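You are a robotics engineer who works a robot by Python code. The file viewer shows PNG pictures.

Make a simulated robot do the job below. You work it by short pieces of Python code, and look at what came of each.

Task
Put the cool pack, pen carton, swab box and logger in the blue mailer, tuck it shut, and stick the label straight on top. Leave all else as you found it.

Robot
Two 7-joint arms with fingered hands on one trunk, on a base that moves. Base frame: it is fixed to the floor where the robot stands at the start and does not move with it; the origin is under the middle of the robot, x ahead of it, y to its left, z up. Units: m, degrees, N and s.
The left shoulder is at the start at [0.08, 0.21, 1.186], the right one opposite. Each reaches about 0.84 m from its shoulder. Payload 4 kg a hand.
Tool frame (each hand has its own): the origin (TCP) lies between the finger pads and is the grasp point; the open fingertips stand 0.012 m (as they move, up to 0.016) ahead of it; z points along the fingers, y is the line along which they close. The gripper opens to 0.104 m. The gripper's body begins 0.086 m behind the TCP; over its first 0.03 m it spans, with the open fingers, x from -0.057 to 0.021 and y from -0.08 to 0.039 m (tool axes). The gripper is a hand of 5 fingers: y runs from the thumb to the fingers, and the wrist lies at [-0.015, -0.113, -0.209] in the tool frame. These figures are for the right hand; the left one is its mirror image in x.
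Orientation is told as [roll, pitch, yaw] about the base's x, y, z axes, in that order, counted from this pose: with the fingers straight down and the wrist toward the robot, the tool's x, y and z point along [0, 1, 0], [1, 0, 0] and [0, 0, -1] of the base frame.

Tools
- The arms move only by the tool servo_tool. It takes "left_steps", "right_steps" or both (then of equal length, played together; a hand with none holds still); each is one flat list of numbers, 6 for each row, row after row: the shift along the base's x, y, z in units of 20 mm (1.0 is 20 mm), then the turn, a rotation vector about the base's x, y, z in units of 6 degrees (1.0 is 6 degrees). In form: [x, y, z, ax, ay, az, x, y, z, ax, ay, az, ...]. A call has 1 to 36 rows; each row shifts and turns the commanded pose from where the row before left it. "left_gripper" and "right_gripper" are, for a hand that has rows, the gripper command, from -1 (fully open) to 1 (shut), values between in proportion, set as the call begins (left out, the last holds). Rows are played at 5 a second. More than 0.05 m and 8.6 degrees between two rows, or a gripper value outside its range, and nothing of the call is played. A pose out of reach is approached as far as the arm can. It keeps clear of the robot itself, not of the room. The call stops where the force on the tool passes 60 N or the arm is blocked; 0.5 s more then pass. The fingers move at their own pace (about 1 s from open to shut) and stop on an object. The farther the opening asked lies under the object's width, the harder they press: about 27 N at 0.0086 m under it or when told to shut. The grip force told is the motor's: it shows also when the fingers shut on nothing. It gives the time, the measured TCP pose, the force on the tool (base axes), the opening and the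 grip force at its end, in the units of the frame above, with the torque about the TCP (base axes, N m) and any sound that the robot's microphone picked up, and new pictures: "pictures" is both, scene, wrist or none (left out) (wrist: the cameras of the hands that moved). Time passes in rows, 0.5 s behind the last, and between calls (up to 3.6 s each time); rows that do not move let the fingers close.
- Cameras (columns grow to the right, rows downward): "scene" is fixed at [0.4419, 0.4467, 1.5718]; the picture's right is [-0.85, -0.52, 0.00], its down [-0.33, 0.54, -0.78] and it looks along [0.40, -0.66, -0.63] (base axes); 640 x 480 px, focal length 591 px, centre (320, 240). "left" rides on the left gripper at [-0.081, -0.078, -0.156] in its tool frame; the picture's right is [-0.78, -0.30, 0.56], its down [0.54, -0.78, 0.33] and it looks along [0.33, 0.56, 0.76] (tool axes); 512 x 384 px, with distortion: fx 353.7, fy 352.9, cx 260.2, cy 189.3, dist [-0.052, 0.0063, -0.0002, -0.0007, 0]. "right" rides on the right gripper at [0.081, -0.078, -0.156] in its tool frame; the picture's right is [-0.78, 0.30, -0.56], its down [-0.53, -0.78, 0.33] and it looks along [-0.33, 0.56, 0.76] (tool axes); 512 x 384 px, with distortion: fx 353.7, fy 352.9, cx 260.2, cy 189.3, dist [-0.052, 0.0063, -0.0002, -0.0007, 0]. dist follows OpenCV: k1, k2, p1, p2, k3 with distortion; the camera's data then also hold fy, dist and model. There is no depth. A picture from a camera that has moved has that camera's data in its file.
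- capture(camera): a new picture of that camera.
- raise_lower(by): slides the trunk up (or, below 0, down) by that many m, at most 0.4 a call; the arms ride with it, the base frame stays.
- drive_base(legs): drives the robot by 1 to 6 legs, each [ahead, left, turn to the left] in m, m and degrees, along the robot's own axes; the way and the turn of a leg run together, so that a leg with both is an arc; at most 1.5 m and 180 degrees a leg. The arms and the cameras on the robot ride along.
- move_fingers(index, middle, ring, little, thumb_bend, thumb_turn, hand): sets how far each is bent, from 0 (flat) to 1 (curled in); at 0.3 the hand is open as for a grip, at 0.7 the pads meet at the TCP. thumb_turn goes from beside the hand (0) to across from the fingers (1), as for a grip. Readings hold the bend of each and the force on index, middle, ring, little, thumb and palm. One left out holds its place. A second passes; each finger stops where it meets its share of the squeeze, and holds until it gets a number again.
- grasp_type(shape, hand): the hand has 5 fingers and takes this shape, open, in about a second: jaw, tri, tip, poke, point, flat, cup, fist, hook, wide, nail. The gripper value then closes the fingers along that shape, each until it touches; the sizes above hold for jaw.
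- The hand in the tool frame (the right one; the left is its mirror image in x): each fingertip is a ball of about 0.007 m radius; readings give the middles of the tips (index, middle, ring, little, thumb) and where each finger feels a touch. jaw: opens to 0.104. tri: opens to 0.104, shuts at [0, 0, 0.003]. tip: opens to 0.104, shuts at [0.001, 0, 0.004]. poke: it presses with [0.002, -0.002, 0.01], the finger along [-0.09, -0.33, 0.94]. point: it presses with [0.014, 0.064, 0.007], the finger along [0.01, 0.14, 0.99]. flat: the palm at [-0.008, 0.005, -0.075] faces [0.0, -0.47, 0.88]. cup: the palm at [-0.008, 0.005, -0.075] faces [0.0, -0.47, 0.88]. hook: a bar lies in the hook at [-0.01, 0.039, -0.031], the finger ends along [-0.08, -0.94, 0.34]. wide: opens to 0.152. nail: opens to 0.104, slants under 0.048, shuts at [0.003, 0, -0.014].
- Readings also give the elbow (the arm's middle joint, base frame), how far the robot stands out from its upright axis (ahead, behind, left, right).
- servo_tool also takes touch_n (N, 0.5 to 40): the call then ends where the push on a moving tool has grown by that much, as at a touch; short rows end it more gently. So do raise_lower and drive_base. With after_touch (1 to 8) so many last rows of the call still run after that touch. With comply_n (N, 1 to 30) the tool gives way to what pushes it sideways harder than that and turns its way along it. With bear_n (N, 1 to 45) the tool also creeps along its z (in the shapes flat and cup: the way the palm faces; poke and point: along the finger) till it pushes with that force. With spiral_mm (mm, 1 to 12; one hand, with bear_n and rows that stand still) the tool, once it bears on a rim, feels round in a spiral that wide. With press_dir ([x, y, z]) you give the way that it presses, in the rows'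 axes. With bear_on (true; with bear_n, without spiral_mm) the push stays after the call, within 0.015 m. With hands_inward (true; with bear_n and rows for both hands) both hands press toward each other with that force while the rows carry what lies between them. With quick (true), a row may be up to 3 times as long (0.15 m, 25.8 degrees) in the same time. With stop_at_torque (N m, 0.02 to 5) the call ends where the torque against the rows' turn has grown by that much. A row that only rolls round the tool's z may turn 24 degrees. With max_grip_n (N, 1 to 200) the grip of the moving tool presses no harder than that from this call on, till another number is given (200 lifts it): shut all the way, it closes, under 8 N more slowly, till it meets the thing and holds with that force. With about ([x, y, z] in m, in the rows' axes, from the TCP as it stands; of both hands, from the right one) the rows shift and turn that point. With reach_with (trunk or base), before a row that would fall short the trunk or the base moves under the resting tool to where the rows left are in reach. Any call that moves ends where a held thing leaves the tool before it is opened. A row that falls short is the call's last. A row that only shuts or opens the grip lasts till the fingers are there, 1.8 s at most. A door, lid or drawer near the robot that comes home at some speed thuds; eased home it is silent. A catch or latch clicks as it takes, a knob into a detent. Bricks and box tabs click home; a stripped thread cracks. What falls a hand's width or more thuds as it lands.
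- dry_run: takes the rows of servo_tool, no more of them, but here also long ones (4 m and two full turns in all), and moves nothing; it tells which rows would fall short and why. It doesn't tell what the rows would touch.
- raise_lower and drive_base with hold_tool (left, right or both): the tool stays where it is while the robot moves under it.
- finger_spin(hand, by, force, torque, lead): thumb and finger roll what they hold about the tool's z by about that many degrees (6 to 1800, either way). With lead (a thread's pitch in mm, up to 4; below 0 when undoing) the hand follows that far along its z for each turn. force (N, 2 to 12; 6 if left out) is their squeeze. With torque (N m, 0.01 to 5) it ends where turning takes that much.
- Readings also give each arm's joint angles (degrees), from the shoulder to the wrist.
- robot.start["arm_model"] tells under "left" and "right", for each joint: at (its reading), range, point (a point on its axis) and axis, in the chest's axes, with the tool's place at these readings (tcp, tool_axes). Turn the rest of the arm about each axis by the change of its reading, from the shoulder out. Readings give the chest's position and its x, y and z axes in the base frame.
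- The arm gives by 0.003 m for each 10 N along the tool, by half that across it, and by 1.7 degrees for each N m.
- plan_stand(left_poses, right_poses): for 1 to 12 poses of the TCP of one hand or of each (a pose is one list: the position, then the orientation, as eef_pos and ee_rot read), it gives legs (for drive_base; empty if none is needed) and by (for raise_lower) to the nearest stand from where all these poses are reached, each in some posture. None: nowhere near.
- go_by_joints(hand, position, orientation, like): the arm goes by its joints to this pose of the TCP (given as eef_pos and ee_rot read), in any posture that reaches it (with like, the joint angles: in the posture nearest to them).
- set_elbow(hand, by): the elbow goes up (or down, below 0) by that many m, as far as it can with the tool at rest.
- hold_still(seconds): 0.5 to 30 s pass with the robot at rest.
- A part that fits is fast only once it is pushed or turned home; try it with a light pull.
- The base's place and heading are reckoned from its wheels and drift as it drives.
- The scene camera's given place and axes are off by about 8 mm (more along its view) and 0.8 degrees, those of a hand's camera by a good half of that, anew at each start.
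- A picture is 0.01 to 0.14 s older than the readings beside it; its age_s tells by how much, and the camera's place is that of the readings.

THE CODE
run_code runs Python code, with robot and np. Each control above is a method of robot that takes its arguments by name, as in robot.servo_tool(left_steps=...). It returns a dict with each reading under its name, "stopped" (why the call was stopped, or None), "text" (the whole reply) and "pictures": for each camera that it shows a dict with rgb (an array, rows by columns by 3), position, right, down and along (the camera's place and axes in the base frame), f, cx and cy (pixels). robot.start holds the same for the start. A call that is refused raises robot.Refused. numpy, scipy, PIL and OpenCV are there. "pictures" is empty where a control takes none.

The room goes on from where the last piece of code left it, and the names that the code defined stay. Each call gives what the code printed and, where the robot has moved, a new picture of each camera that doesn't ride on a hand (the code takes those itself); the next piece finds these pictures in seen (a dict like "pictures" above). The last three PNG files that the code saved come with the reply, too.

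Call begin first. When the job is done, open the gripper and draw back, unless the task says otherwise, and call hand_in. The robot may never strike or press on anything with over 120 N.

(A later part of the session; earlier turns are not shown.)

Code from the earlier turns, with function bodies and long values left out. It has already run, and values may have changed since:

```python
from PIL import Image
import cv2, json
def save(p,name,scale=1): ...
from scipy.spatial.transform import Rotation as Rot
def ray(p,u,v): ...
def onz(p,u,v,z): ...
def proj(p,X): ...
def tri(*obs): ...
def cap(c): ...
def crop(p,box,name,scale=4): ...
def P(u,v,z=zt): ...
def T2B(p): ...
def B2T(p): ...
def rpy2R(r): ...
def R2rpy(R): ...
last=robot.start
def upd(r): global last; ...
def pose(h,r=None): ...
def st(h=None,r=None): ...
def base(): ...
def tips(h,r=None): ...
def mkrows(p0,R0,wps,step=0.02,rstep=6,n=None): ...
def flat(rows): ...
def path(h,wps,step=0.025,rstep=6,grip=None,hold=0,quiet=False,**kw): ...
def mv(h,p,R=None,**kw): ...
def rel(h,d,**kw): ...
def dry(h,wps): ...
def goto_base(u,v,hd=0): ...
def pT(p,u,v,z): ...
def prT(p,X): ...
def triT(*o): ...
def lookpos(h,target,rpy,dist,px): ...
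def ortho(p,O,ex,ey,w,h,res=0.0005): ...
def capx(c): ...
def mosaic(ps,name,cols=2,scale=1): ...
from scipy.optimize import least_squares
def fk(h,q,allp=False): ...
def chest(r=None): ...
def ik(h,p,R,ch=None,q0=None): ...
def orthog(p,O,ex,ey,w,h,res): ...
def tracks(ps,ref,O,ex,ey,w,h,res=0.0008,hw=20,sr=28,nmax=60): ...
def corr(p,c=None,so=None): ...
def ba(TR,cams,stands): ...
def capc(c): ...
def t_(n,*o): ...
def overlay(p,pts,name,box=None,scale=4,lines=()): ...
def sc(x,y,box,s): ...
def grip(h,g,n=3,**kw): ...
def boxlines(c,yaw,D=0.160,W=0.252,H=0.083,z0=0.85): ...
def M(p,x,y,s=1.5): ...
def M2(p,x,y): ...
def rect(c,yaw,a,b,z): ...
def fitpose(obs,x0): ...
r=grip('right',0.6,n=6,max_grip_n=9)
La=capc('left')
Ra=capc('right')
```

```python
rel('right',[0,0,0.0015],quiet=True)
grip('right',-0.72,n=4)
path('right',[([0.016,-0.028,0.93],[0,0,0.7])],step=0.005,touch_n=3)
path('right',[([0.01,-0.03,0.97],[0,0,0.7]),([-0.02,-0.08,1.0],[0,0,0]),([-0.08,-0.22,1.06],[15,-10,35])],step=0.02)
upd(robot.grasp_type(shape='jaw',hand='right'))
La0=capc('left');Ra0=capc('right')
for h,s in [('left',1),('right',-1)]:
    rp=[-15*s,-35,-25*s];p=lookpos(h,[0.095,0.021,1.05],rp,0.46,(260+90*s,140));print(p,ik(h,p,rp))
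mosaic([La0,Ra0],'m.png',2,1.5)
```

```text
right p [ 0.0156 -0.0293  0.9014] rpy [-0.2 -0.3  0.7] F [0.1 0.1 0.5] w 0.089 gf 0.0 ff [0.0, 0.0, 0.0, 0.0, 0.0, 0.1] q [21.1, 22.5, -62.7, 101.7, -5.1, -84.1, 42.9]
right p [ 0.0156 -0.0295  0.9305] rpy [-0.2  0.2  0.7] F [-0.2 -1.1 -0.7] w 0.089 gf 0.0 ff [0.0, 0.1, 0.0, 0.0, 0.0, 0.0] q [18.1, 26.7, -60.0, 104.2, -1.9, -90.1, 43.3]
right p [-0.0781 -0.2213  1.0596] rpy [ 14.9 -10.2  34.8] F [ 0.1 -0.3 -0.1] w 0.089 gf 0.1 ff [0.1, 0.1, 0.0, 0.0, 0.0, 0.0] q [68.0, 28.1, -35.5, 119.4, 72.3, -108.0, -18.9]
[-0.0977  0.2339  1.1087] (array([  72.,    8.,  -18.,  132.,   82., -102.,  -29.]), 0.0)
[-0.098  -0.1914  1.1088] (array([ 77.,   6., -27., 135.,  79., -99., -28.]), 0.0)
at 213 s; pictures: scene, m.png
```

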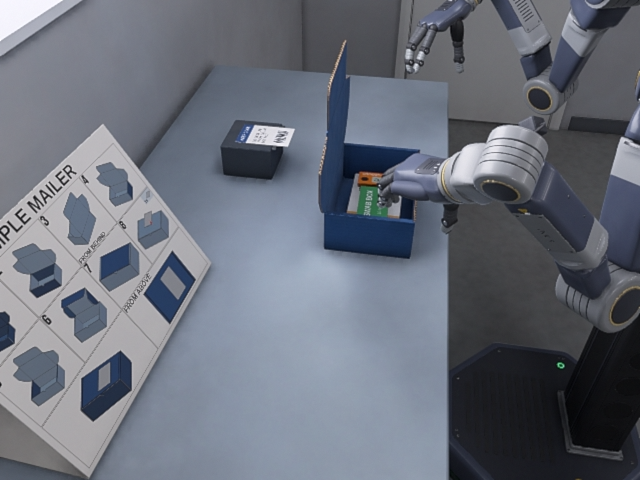

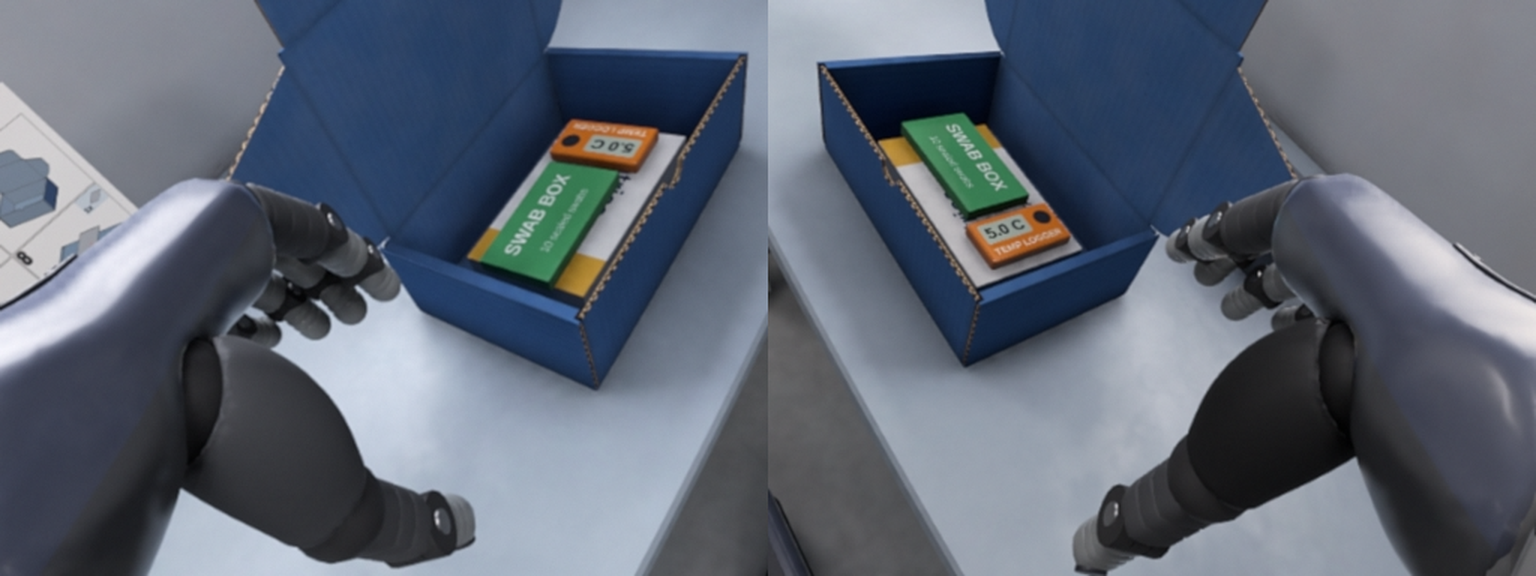

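```python
def path2(wl,wr,step=0.02,rstep=6,hold=0,quiet=False,gl=None,gr=None,**kw):
    (pl,Rl),(pr,Rr)=pose('left'),pose('right')
    n=[];a,b=(pl,Rl),(pr,Rr)
    for x,y in zip(wl,wr):
        n.append(max(len(mkrows(*a,[x],step,rstep)),len(mkrows(*b,[y],step,rstep))))
        f=lambda w,o:(np.array(w[0],float),o[1] if w[1] is None else (rpy2R(w[1]) if np.shape(w[1])==(3,) else w[1]))
        a,b=f(x,a),f(y,b)
    A_=mkrows(pl,Rl,wl,n=n)+[[0]*6]*hold;B_=mkrows(pr,Rr,wr,n=n)+[[0]*6]*hold
    while A_:
        k=dict(left_steps=flat(A_[:36]),right_steps=flat(B_[:36]));A_=A_[36:];B_=B_[36:]
        if gl is not None:k['left_gripper']=gl
        if gr is not None:k['right_gripper']=gr
        r=upd(robot.servo_tool(**k,**kw))
        if r['stopped']:break
    if not quiet or r['stopped']: st()
    return r
path2([([-0.098,0.234,1.109],[-15,-35,-25])],[([-0.098,-0.191,1.109],[15,-35,25])],hold=2)
La=capc('left');Ra=capc('right');Sa=capc('scene');mosaic([La,Ra],'m.png',2,1.5)
```

```text
left p [-0.0985  0.233   1.1072] rpy [-15.1 -34.8 -24.9] F [ 0.3 -0.6  0.9] w 0.0766 gf 0.2 ff [0.1, 0.0, 0.1, 0.1, 0.0, 0.0] q [71.4, 6.8, -17.1, 132.6, 81.3, -102.1, -29.2]
right p [-0.0978 -0.1915  1.1083] rpy [ 15.1 -34.7  25.2] F [-0.4 -0.6 -0.5] w 0.1037 gf 0.2 ff [0.0, 0.1, 0.0, 0.1, 0.1, 0.1] q [76.8, 5.6, -27.0, 134.6, 79.1, -99.6, -28.1]
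at 216 s; pictures: scene, m.png
```

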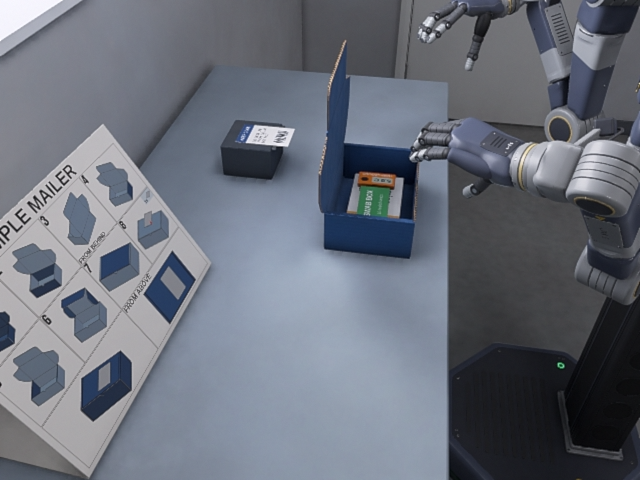

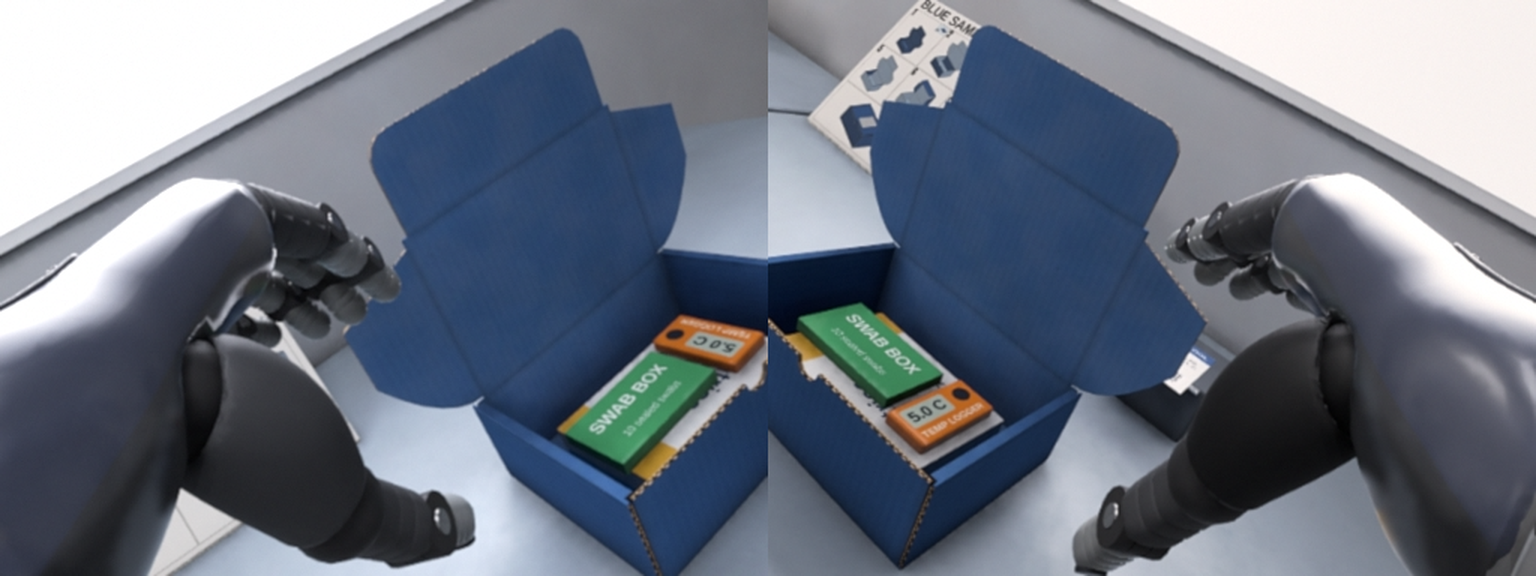

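```python
t_('lid corner L',M(La,403,240),M(Ra,945,101))
t_('lid corner R',M(La,608,105),M(Ra,1147,230))
t_('wing tip L',M(La,343,331),M(Ra,882,101))
t_('wing tip R',M(La,671,102),M(Ra,1206,313))
t_('hinge L',M(La,482,399),M(Ra,897,246))
t_('hinge R',M(La,659,249),M(Ra,1073,387))
ims=[]
for p in (La,Ra):
    I=ortho(p,[0.095,0.021+0.22,1.18],[0,-1,0],[0,0,-1],0.44,0.28,0.0005).copy()
    for k in range(0,880,40): cv2.line(I,(k,0),(k,559),(255,255,0) if k==440 else (150,150,150),1)
    for k in range(0,560,40): cv2.line(I,(0,k),(879,k),(150,150,150),1)
    ims.append(I)
mosaic(ims,'m.png',1)
```

```text
lid corner L [0.094  0.1377 1.0906] [0.0017, 0.0017]
lid corner R [ 0.0973 -0.088   1.0893] [0.0019, 0.0019]
wing tip L [0.0914 0.2107 1.0586] [0.0009, 0.0009]
wing tip R [ 0.0963 -0.1592  1.0593] [0.0028, 0.0028]
hinge L [0.0916 0.1416 0.938 ] [0.0016, 0.0016]
hinge R [ 0.0952 -0.0913  0.9377] [0.0006, 0.0006]
at 216 s; pictures: m.png
```

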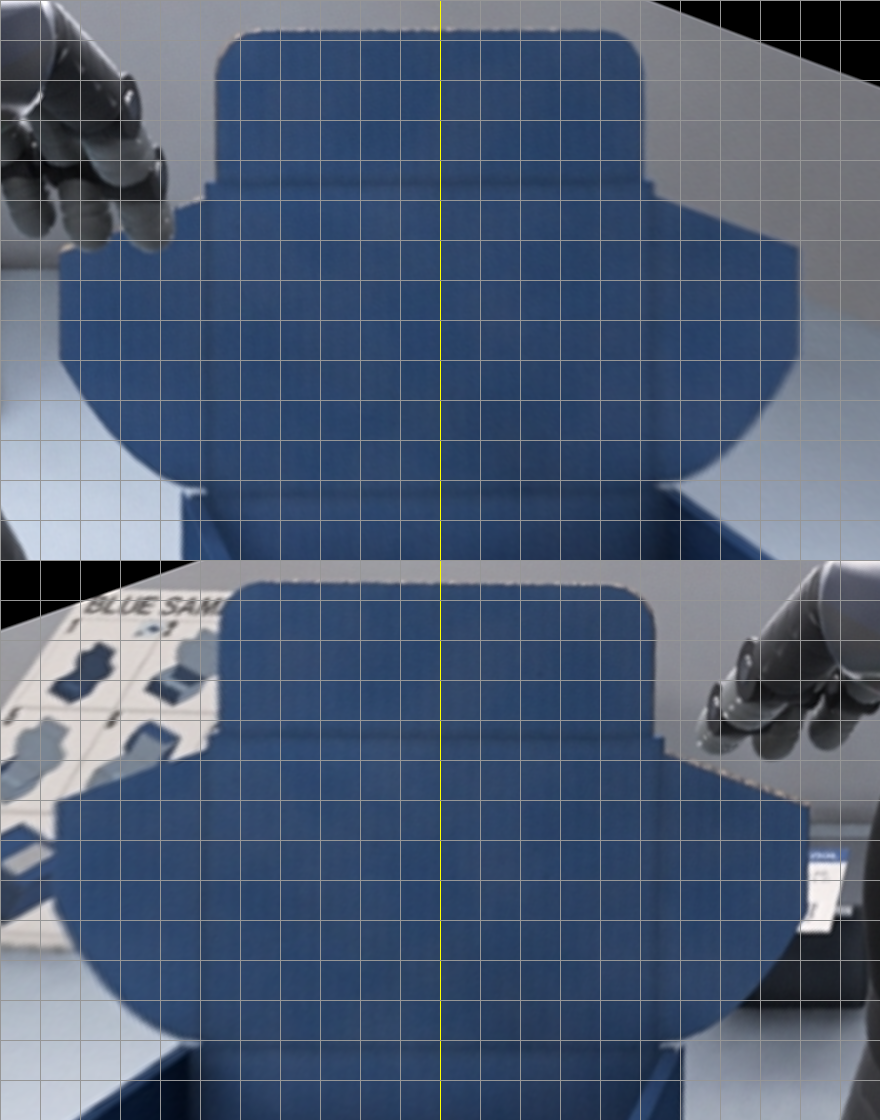

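```python
def ikfull(h,p,R,q0=None,ch=None):
    q,e=ik(h,p,R,ch,q0);cp,cR=chest() if ch is None else (np.array(ch[:3],float),np.eye(3));pts=fk(h,q,True)[2]
    return q,e,'elbow',(cp+cR@pts[3]).round(3),'wrist',(cp+cR@pts[5]).round(3)
for rp in ([-90,0,0],[-70,0,0],[-70,0,-20],[-90,0,-20],[-60,0,-40]):
    for p in ([0.06,0.20,1.04],[-0.02,0.13,1.04],[0.0,0.08,1.04]):
        print(rp,p,*ikfull('left',p,rp))
```

```text
[-90, 0, 0] [0.06, 0.2, 1.04] [ 48.  19. -23.  78.  96. -78.   6.] 0.0 elbow [-0.323  0.287  0.975] wrist [-0.053  0.411  1.024]
[-90, 0, 0] [-0.02, 0.13, 1.04] [ 59.  -2. -31.  99.  87. -80.   8.] 0.0 elbow [-0.394  0.204  0.966] wrist [-0.134  0.343  1.024]
[-90, 0, 0] [0.0, 0.08, 1.04] [ 53.  -2. -38.  99.  86. -69.   8.] 0.0 elbow [-0.397  0.209  0.966] wrist [-0.112  0.286  1.024]
[-70, 0, 0] [0.06, 0.2, 1.04] [ 48.  22. -24.  89.  79. -80.  11.] 0.0 elbow [-0.313  0.299  0.98 ] wrist [-0.055  0.401  1.097]
[-70, 0, 0] [-0.02, 0.13, 1.04] [ 55.   3. -31. 110.  71. -82.  14.] 0.0 elbow [-0.38   0.228  0.964] wrist [-0.132  0.333  1.098]
[-70, 0, 0] [0.0, 0.08, 1.04] [ 48.   3. -36. 110.  66. -72.  18.] 0.0 elbow [-0.38   0.23   0.964] wrist [-0.115  0.281  1.098]
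[-70, 0, -20] [0.06, 0.2, 1.04] [ 41.  37. -23.  68.  88. -94.  -1.] 0.0 elbow [-0.25   0.337  1.014] wrist [0.024 0.426 1.098]
[-70, 0, -20] [-0.02, 0.13, 1.04] [ 47.  19. -29.  94.  84. -92.   8.] 0.0 elbow [-0.322  0.288  0.976] wrist [-0.058  0.359  1.099]
[-70, 0, -20] [0.0, 0.08, 1.04] [ 40.  20. -32.  93.  81. -84.  11.] 0.0 elbow [-0.311  0.286  0.977] wrist [-0.037  0.309  1.098]
[-90, 0, -20] [0.06, 0.2, 1.04] [ 39.  35. -19.  56. 101. -95.  -0.] 0.0 elbow [-0.253  0.326  1.008] wrist [0.025 0.44  1.026]
[-90, 0, -20] [-0.02, 0.13, 1.04] [ 48.  15. -29.  83.  97. -91.   7.] 0.0 elbow [-0.337  0.274  0.971] wrist [-0.056  0.367  1.023]
[-90, 0, -20] [0.0, 0.08, 1.04] [ 40.  16. -31.  83.  97. -82.   7.] 0.0 elbow [-0.327  0.273  0.972] wrist [-0.034  0.315  1.027]
[-60, 0, -40] [0.06, 0.2, 1.04] [  34.   51.  -24.   52.   87. -106.  -15.] 0.0 elbow [-0.191  0.353  1.062] wrist [0.093 0.421 1.133]
[-60, 0, -40] [-0.02, 0.13, 1.04] [  38.   34.  -30.   82.   87. -103.   -1.] 0.0 elbow [-0.256  0.325  1.007] wrist [0.016 0.345 1.134]
[-60, 0, -40] [0.0, 0.08, 1.04] [ 31.  35. -31.  80.  85. -96.   1.] 0.0 elbow [-0.24   0.312  1.009] wrist [0.034 0.297 1.13 ]
at 216 s; pictures: none, as the robot has not moved
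```

```python
path('left',[([-0.02,0.29,1.07],[-55,-15,-10]),([0.058,0.27,1.04],[-82,0,0])],grip=-1,hold=1,quiet=True)
mv('left',[0.058,0.198,1.04],[-82,0,0],step=0.01,hold=2);print(tips('left'))
def look3(name='m.png',box=(240,20,480,280)):
    global La,Ra,Sa
    La=capc('left');Ra=capc('right');Sa=capc('scene')
    s=np.array(Image.fromarray(Sa['rgb']).crop(box).resize((int((box[2]-box[0])*480/(box[3]-box[1])),480),Image.BICUBIC))
    f=lambda p:np.array(Image.fromarray(p['rgb']).resize((640,480),Image.BICUBIC))
    Image.fromarray(np.hstack([f(La),f(Ra),s])).save(name)
look3()
```

```text
left p [0.058  0.197  1.0405] rpy [-81.8  -0.2   0.2] F [ 0.8  0.1 -0.7] w 0.0968 gf 0.0 ff [0.1, 0.0, 0.0, 0.0, 0.0, 0.0] q [47.9, 19.0, -22.8, 84.3, 88.3, -78.7, 8.3]
[[ 0.115   0.1937  1.0468]
 [ 0.1164  0.195   1.0297]
 [ 0.1174  0.2008  1.0133]
 [ 0.1152  0.2223  1.0005]
 [-0.0013  0.1959  1.0402]]
at 221 s; pictures: scene, m.png
```

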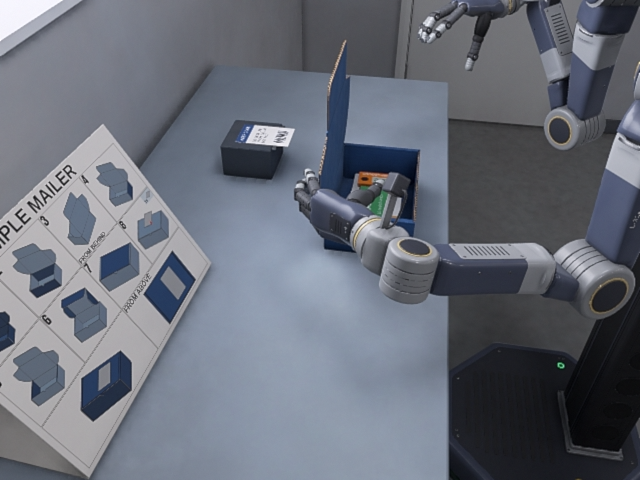

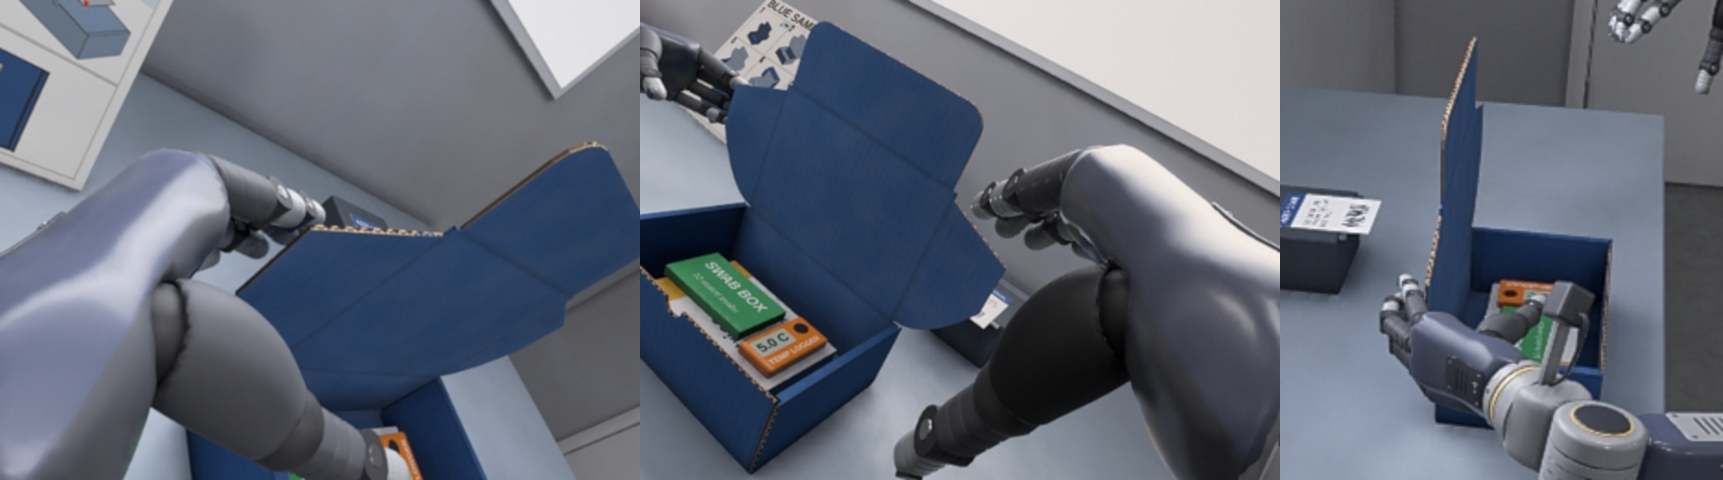

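```python
def wingpt(s,phi,w=0.057,u0=0.093,vc=0.024,hw=0.113,r=0.0085):
    f=np.radians(phi);return np.array([u0-w*np.sin(f)+r*np.cos(f),vc+s*(hw+w*np.cos(f)+r*np.sin(f))])
def sweep(h,phis,z=1.0297,rp=None,w=0.057,fi=1,**kw):
    s=1 if h=='left' else -1;rp=rp or [-82*s,0,0];off=rpy2R(rp)@np.array(last[h+'_fingertips'][fi])
    return path(h,[(np.r_[wingpt(s,f,w),z]-off,rp) for f in phis],**kw)
sweep('left',range(0,46,5),step=0.006,hold=3);print(tips('left'));look3()
```

```text
left p [0.0012 0.1853 1.0421] rpy [-82.4   0.4  -0.3] F [0.8 0.3 0.5] w 0.0955 gf 0.0 ff [0.6, 0.0, 0.0, 0.0, 0.1, 0.0] q [52.6, 8.7, -20.8, 95.5, 85.7, -85.7, 9.9]
[[ 0.0596  0.1811  1.0478]
 [ 0.0611  0.1827  1.0305]
 [ 0.0609  0.1895  1.0144]
 [ 0.0581  0.2097  1.0012]
 [-0.0581  0.1847  1.0424]]
at 226 s; pictures: scene, m.png
```

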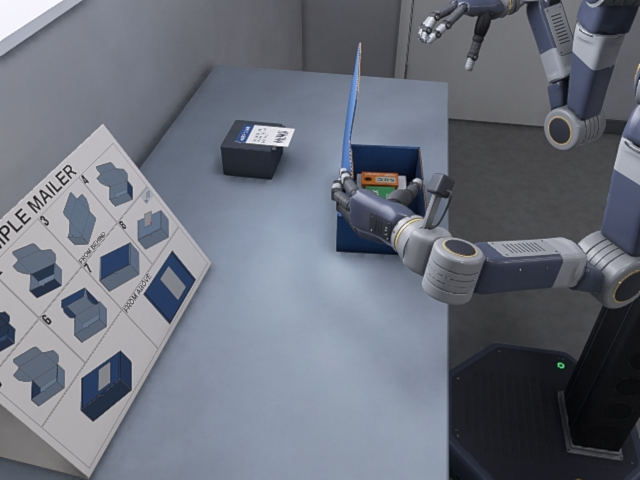

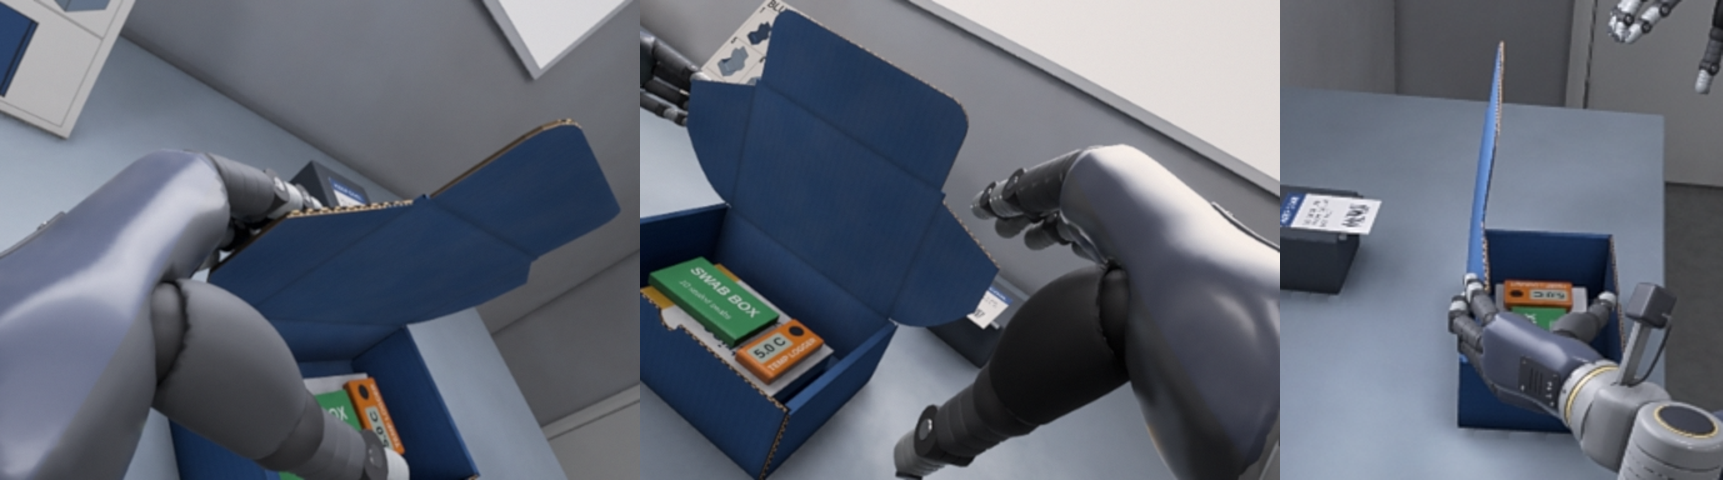

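```python
rel('left',[0.02,0.0,0],step=0.008,quiet=True);rel('left',[0,0.07,0],step=0.015,quiet=True)
mv('left',[-0.098,0.25,1.109],[-15,-35,-25],hold=2,quiet=True)
WO=[(0.003,0),(0.005,0.015),(0.012,0.03),(0.024,0.044),(0.04,0.058),(0.066,0.073),(0.123,0.073),(0.147,0)]
BD,BW,BH,LL,LW,FL_,FW=0.159,0.250,0.085,0.154,0.113,0.076,0.107
def frames(x):
    cu,cv,yaw,al,pl,pr,pf=x
    Rz=Rot.from_euler('z',yaw,degrees=True).as_matrix();c=np.array([cu,cv,0.85])
    Bx=lambda a,b,z:c+Rz@np.array([a,b,z])
    a=np.radians(al);es=np.array([-np.sin(a),0,np.cos(a)]);en=np.array([-np.cos(a),0,-np.sin(a)]);H=np.array([BD/2-0.0015,0,0.086])
    Ld=lambda s,v,n=0:Bx(*(H+s*es+n*en+[0,v,0]))
    def Wg(sd,s,w,o=0):
        f=np.radians(pl if sd>0 else pr);return Ld(s,sd*(LW+w*np.cos(f)+o*np.sin(f)),w*np.sin(f)-o*np.cos(f))
    def Fp(t,v,o=0):
        f=np.radians(pf);return Ld(LL+t*np.cos(f)+o*np.sin(f),v,t*np.sin(f)-o*np.cos(f))
    return Bx,Ld,Wg,Fp
def model(x):
    Bx,Ld,Wg,Fp=frames(x);cs=[(-1,-1),(-1,1),(1,1),(1,-1),(-1,-1)]
    L=[[Bx(a*BD/2,b*BW/2,z) for a,b in cs] for z in (0,BH)]+[[Bx(a*BD/2,b*BW/2,0),Bx(a*BD/2,b*BW/2,BH)] for a,b in cs[:4]]
    L+=[[Ld(0,LW),Ld(LL,LW),Ld(LL,-LW),Ld(0,-LW)]]+[[Wg(sd,s,w) for s,w in WO] for sd in (1,-1)]
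    L+=[[Fp(t,v) for t,v in [(0,FW),(0.056,FW),(0.07,FW-0.006),(FL_,FW-0.02),(FL_,-FW+0.02),(0.07,-FW+0.006),(0.056,-FW),(0,-FW)]]]
    return L
def named(x):
    Bx,Ld,Wg,Fp=frames(x);d={}
    for n,a,b in [('FL',-1,1),('FR',-1,-1),('BL',1,1),('BR',1,-1)]:
        d[n+'b']=Bx(a*BD/2,b*BW/2,0);d[n+'t']=Bx(a*BD/2,b*BW/2,BH)
    for n,s in [('L',1),('R',-1)]:
        d['lid'+n]=Ld(LL,s*LW);d['wing'+n]=Wg(s,0.123,0.073);d['wingb'+n]=Wg(s,0.066,0.073);d['flap'+n]=Fp(0.07,s*(FW-0.006))
    return d
def fitbox(obs,x0):
    x0=np.array(x0,float);sc_=np.array([.01,.01,5,20,20,20,20])
    def f(x):
        d=named(x);return np.r_[np.concatenate([prT(p,d[n])-[u,v] for n,(p,u,v) in obs]),(x-x0)/sc_*0.1]
    s=least_squares(f,x0,x_scale=sc_,loss='soft_l1');print('fit',s.x,'res',s.fun[:-7].round(1));return s.x
SB=(240,20,480,260)
def look(x=None,name='m.png',new=True):
    global La,Ra,Sa
    if new: La=capc('left');Ra=capc('right');Sa=capc('scene')
    L=model(x) if x is not None else ()
    mosaic([overlay(La,[],None,None,1.5,L),overlay(Ra,[],None,None,1.5,L)],name)
    overlay(Sa,[],'s.png',SB,3.5,L)
def MS(x,y): return (Sa,SB[0]+(x+0.5)/3.5-0.5,SB[1]+(y+0.5)/3.5-0.5)
look()
```

```text
at 234 s; pictures: scene, m.png, s.png
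```

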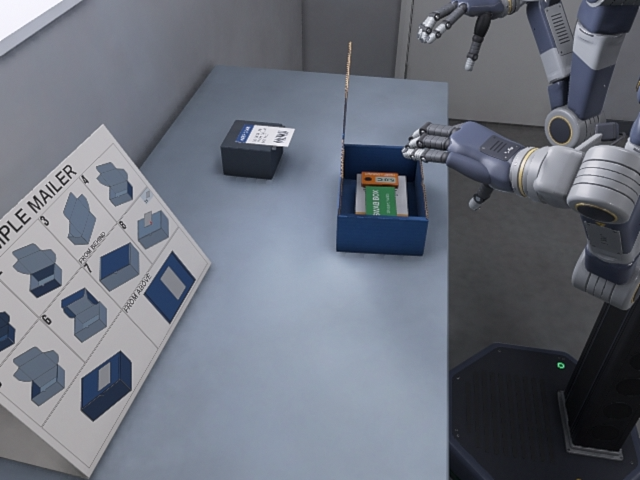

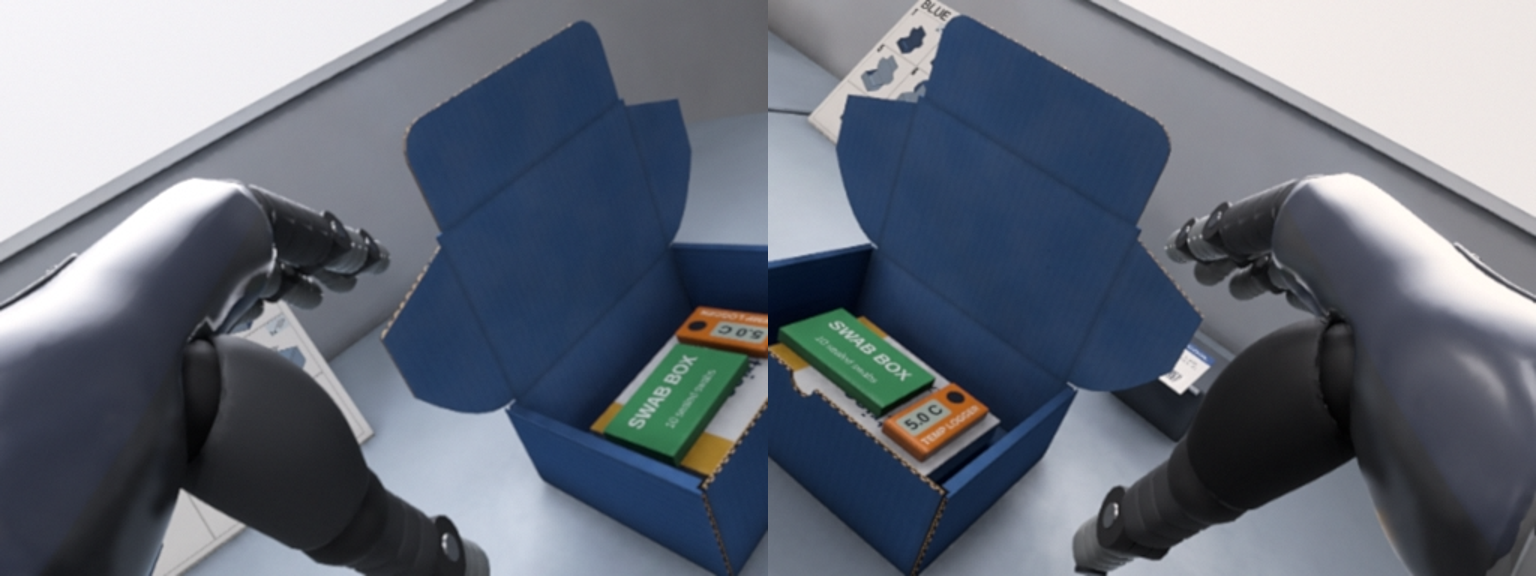

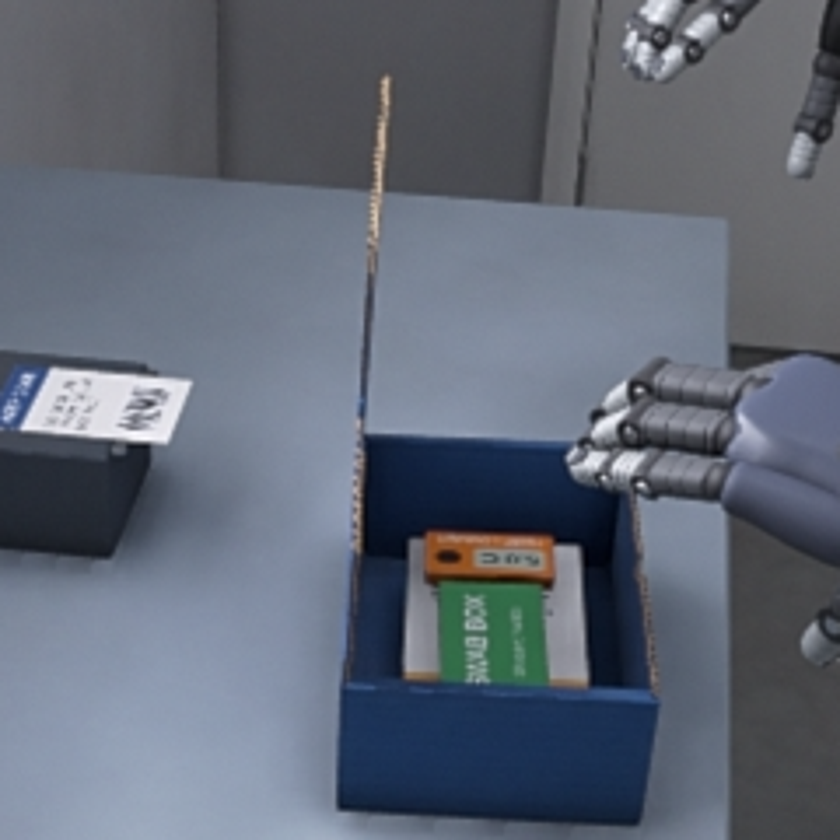

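```python
X=fitbox([('BLb',MS(337,808)),('FLb',MS(641,826)),('FLt',MS(659,700)),('lidL',M(La,437,234)),('lidR',M(La,622,99)),('wingL',M(La,381,337)),('wingR',M(La,678,99)),('BLb',M(La,542,479)),('lidL',M(Ra,918,97)),('lidR',M(Ra,1141,229)),('wingL',M(Ra,847,95)),('wingR',M(Ra,1202,316)),('BRb',M(Ra,1047,453)),('FRt',M(Ra,948,493)),('flapL',M(La,407,130)),('flapR',M(Ra,1165,131))],[0,0.02,6,0,0,0,0])
look(X,new=False)
```

```text
fit [0.0047 0.0193 6.2704 0.9651 2.8005 2.6445 2.0248] res [-0.2  1.4 -1.2  0.4 -0.8  0.1 -0.3  1.5 -0.3 -0.3 -0.2 -1.7  0.1 -1.7 -0.2  1.3 -0.3  0.7 -0.9  0.5 -0.4  0.4  0.3 -0.6 -1.9  4.7  1.8  3.9  0.1  4.1 -0.1
  3.6]
at 234 s; pictures: m.png, s.png
```

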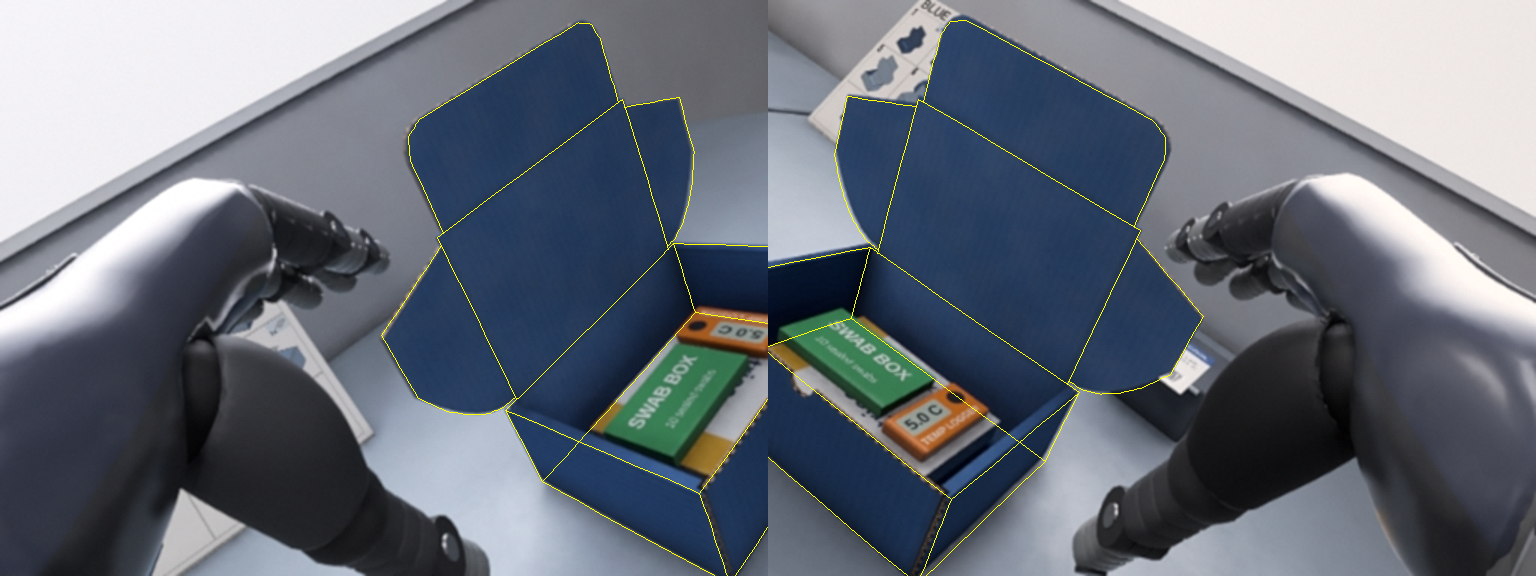

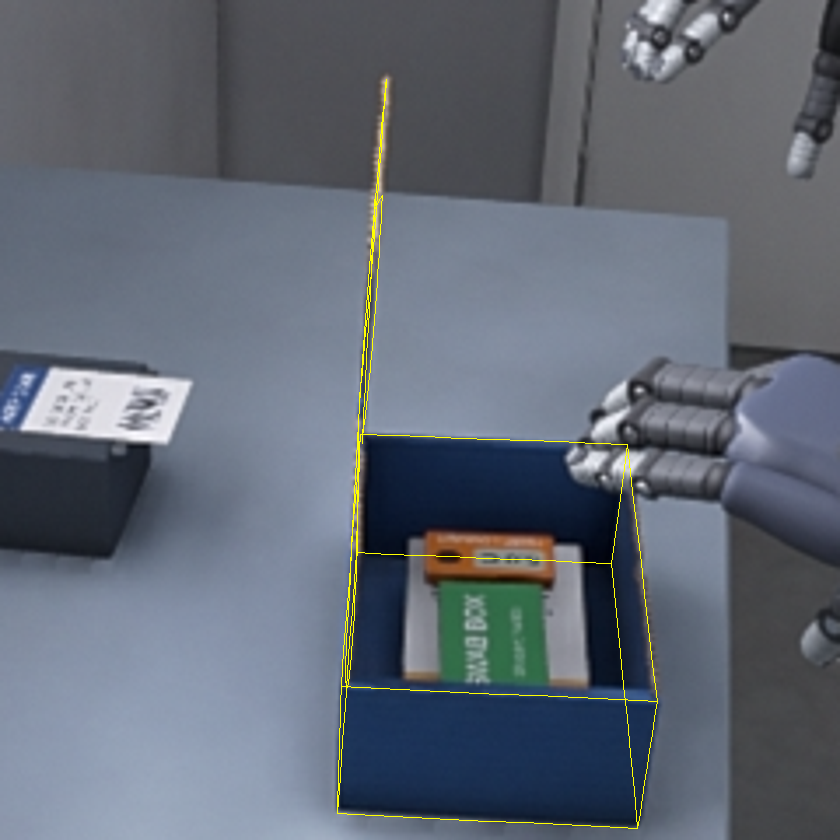

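```python
def RB(x,rp): return Rot.from_euler('z',x[2],degrees=True).as_matrix()@(rpy2R(rp) if np.shape(rp)==(3,) else rp)
r=upd(robot.move_fingers(hand='left',thumb_turn=0.0,thumb_bend=0.2));print(r['left_fingertips'],r['left_bend'])
Bx,Ld,Wg,Fp=frames(X)
print(ikfull('right',Bx(-0.002,0.003,0.066),RB(X,[0,0,25])))
path('right',[(Bx(-0.06,-0.08,0.17),RB(X,[0,-5,25])),(Bx(-0.002,0.003,0.125),RB(X,[0,0,25]))],grip=1,max_grip_n=20,hold=2)
mv('right',Bx(-0.002,0.003,0.085),RB(X,[0,0,25]),step=0.006,touch_n=3);print(tips('right'))
look(X)
```

```text
[[-0.0062, 0.0572, 0.0031], [0.0108, 0.06, 0.0038], [0.0276, 0.0599, -0.0009], [0.0434, 0.0571, -0.0191], [-0.014, -0.0691, -0.0026]] [0.31, 0.3, 0.3, 0.31, 0.23, 0.93]
(array([ 16.,  25., -56., 101.,  13., -77.,  13.]), 0.0, 'elbow', array([-0.266, -0.246,  0.99 ]), 'wrist', array([-0.089, -0.047,  1.128]))
right p [0.0019 0.0251 0.9747] rpy [ 0.1 -0.1 31.1] F [-0.1 -1.5 -0.1] w 0.0073 gf 0.1 ff [0.1, 0.0, 0.0, 0.0, 0.0, 0.0] q [15.4, 34.5, -56.7, 106.0, 19.4, -87.2, 20.4]
right p [0.0019 0.0211 0.9342] rpy [ 0.  -0.1 31.1] F [ 0.6 -0.3 -0.3] w 0.0001 gf 20.5 ff [0.0, 0.0, 0.0, 0.1, 0.1, 0.1] q [19.3, 28.8, -60.5, 103.4, 16.0, -80.4, 17.5]
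[[ 0.0004  0.0239  0.932 ]
 [ 0.0111  0.0134  0.9303]
 [ 0.019   0.001   0.9329]
 [ 0.0289 -0.0133  0.9466]
 [ 0.0057  0.0184  0.9335]]
at 242 s; pictures: scene, m.png, s.png
```

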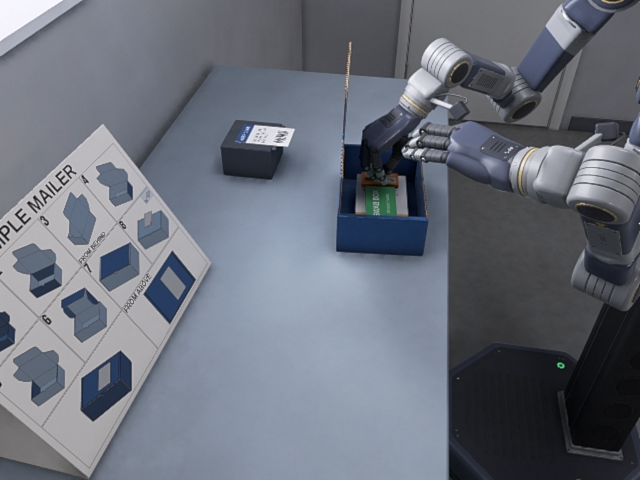

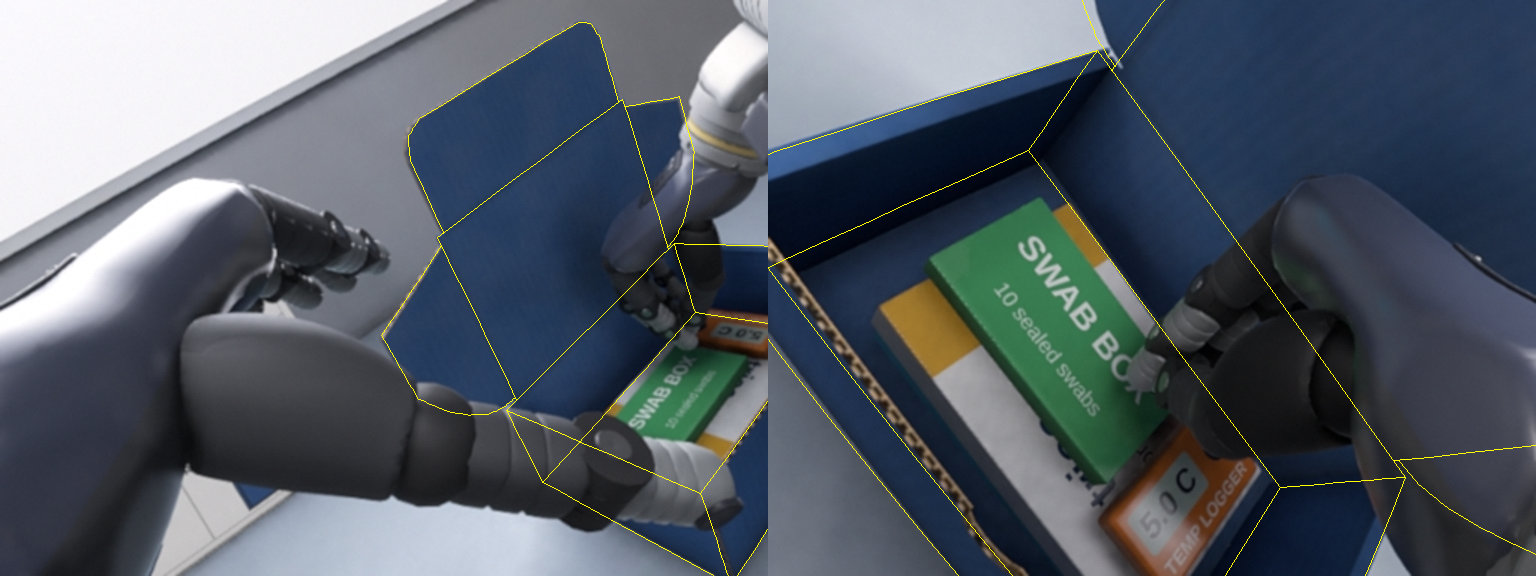

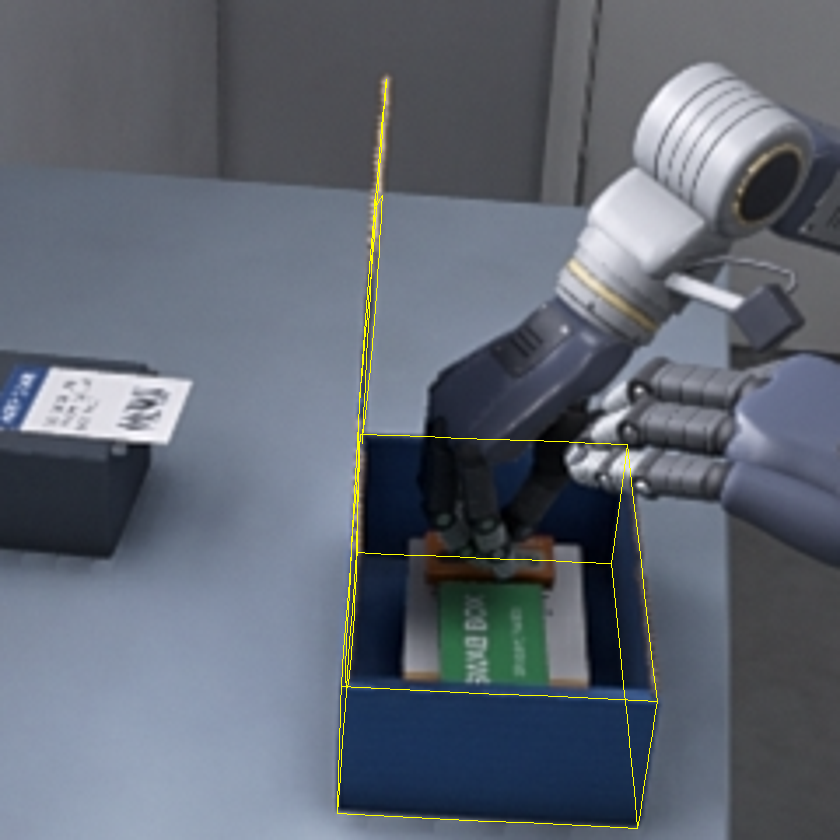

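```python
mv('right',Bx(-0.004,0.010,0.078),RB(X,[0,0,25]),step=0.006,grip=0.6,hold=4);print(tips('right'))
mv('right',Bx(-0.004,0.010,0.060),RB(X,[0,0,25]),step=0.002,touch_n=2);print(tips('right'))
r=upd(robot.servo_tool(right_steps=[0]*6*8,bear_n=12,bear_on=True));st();print(tips('right'),r['left_fingertips'],r['left_bend'])
```

```text
right p [0.0001 0.0306 0.9293] rpy [ 0.   0.  31.6] F [0.2 0.7 0.5] w 0.0205 gf 0.1 ff [0.1, 0.1, 0.0, 0.0, 0.1, 0.1] q [18.0, 28.7, -60.7, 102.4, 15.4, -79.4, 18.2]
[[ 0.0116  0.0444  0.9248]
 [ 0.0196  0.0298  0.9256]
 [ 0.0307  0.0164  0.929 ]
 [ 0.0391  0.0042  0.9415]
 [-0.0155  0.0202  0.9262]]
right p [-0.      0.0274  0.9124] rpy [-0.1  0.2 31. ] F [ 0.6  0.4 -0.1] w 0.0216 gf 0.1 ff [0.2, 0.1, 0.0, 0.0, 0.1, 0.0] q [19.2, 26.1, -61.5, 101.1, 13.6, -76.9, 17.3]
STOPPED stopped in row 10 (right hand): the force on the tool changed by as much as was asked; the commanded pose now lies on the row's line, as far along as the tool got
[[ 0.0117  0.041   0.9078]
 [ 0.0206  0.0286  0.9083]
 [ 0.0305  0.0129  0.9121]
 [ 0.0388  0.0007  0.9246]
 [-0.0157  0.0171  0.9094]]
left p [-0.0965  0.249   1.1101] rpy [-14.6 -34.9 -25.4] F [-0.6  0.7 -0.8] w 0.1484 gf 0.1 ff [0.0, 0.0, 0.0, 0.1, 0.0, 0.0] q [69.3, 10.2, -13.0, 129.8, 83.3, -103.4, -29.1]
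right p [-0.0001  0.0273  0.9119] rpy [ 0.2 -0.1 31.1] F [-0.4 -1.5 10.6] w 0.0216 gf 0.0 ff [0.0, 0.1, 0.0, 0.1, 10.8, 0.1] q [19.2, 26.0, -61.4, 100.8, 13.7, -76.6, 17.1]
[[ 0.0119  0.0414  0.9087]
 [ 0.021   0.027   0.9082]
 [ 0.0305  0.0129  0.9115]
 [ 0.0388  0.0006  0.924 ]
 [-0.0152  0.0177  0.9088]] [[-0.0062, 0.0572, 0.0031], [0.0108, 0.06, 0.0038], [0.0276, 0.0599, -0.0009], [0.0444, 0.0559, -0.0185], [-0.1081, -0.0359, -0.0839]] [0.31, 0.3, 0.3, 0.3, 0.24, 0.03]
at 249 s; pictures: scene
```

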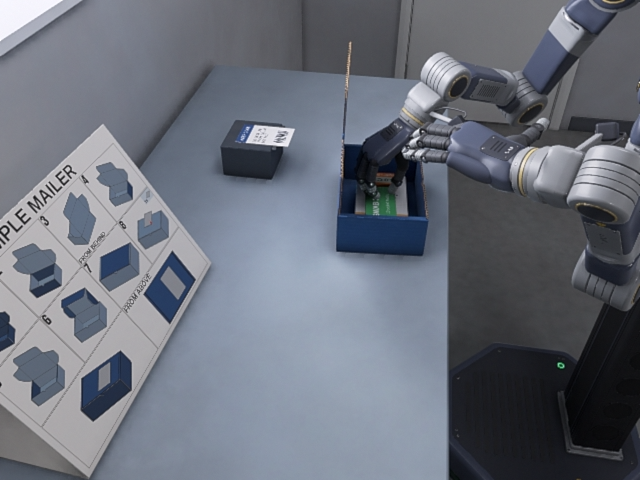

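```python
def wingpose(h,x,phi,w=0.056,s=0.094,o=0.0085,rp=None,al=None,fi=1):
    sd=1 if h=='left' else -1
    x=np.array(x,float);x[4]=x[5]=phi
    if al is not None: x[3]=al
    R=RB(x,rp or [-82*sd,0,0])
    return frames(x)[2](sd,s,w,o)-R@np.array(last[h+'_fingertips'][fi]),R
p,R=wingpose('left',X,0,o=0.022)
path('left',[([-0.04,0.30,1.07],RB(X,[-55,-15,-10])),(p+[-0.008,0.075,0],R)],quiet=True)
mv('left',p,R,step=0.012,hold=1,quiet=True)
path('left',[wingpose('left',X,f) for f in range(0,61,5)],step=0.006,hold=4);st('right');print(tips('left'))
x=X.copy();x[4]=60;look(x)
```

```text
left p [-0.0388  0.1681  1.039 ] rpy [-82.2   0.1   6.5] F [ 0.8  2.4 -0.6] w 0.1492 gf 1.4 ff [1.8, 0.6, 0.0, 0.0, 0.0, 0.1] q [52.2, -5.7, -14.9, 107.9, 81.0, -85.2, 8.5]
right p [-0.0009  0.0275  0.9121] rpy [ 0.1  0.  31.1] F [-1.5 -2.2 11.1] w 0.0206 gf 0.1 ff [3.4, 0.1, 0.0, 0.0, 7.5, 0.1] q [19.2, 25.9, -61.3, 100.9, 13.6, -76.5, 17.0]
[[ 0.0193  0.1712  1.0451]
 [ 0.0211  0.1729  1.0277]
 [ 0.0201  0.1795  1.0117]
 [ 0.0153  0.1994  0.9979]
 [-0.0819  0.2336  1.1579]]
at 259 s; pictures: scene, m.png, s.png
```

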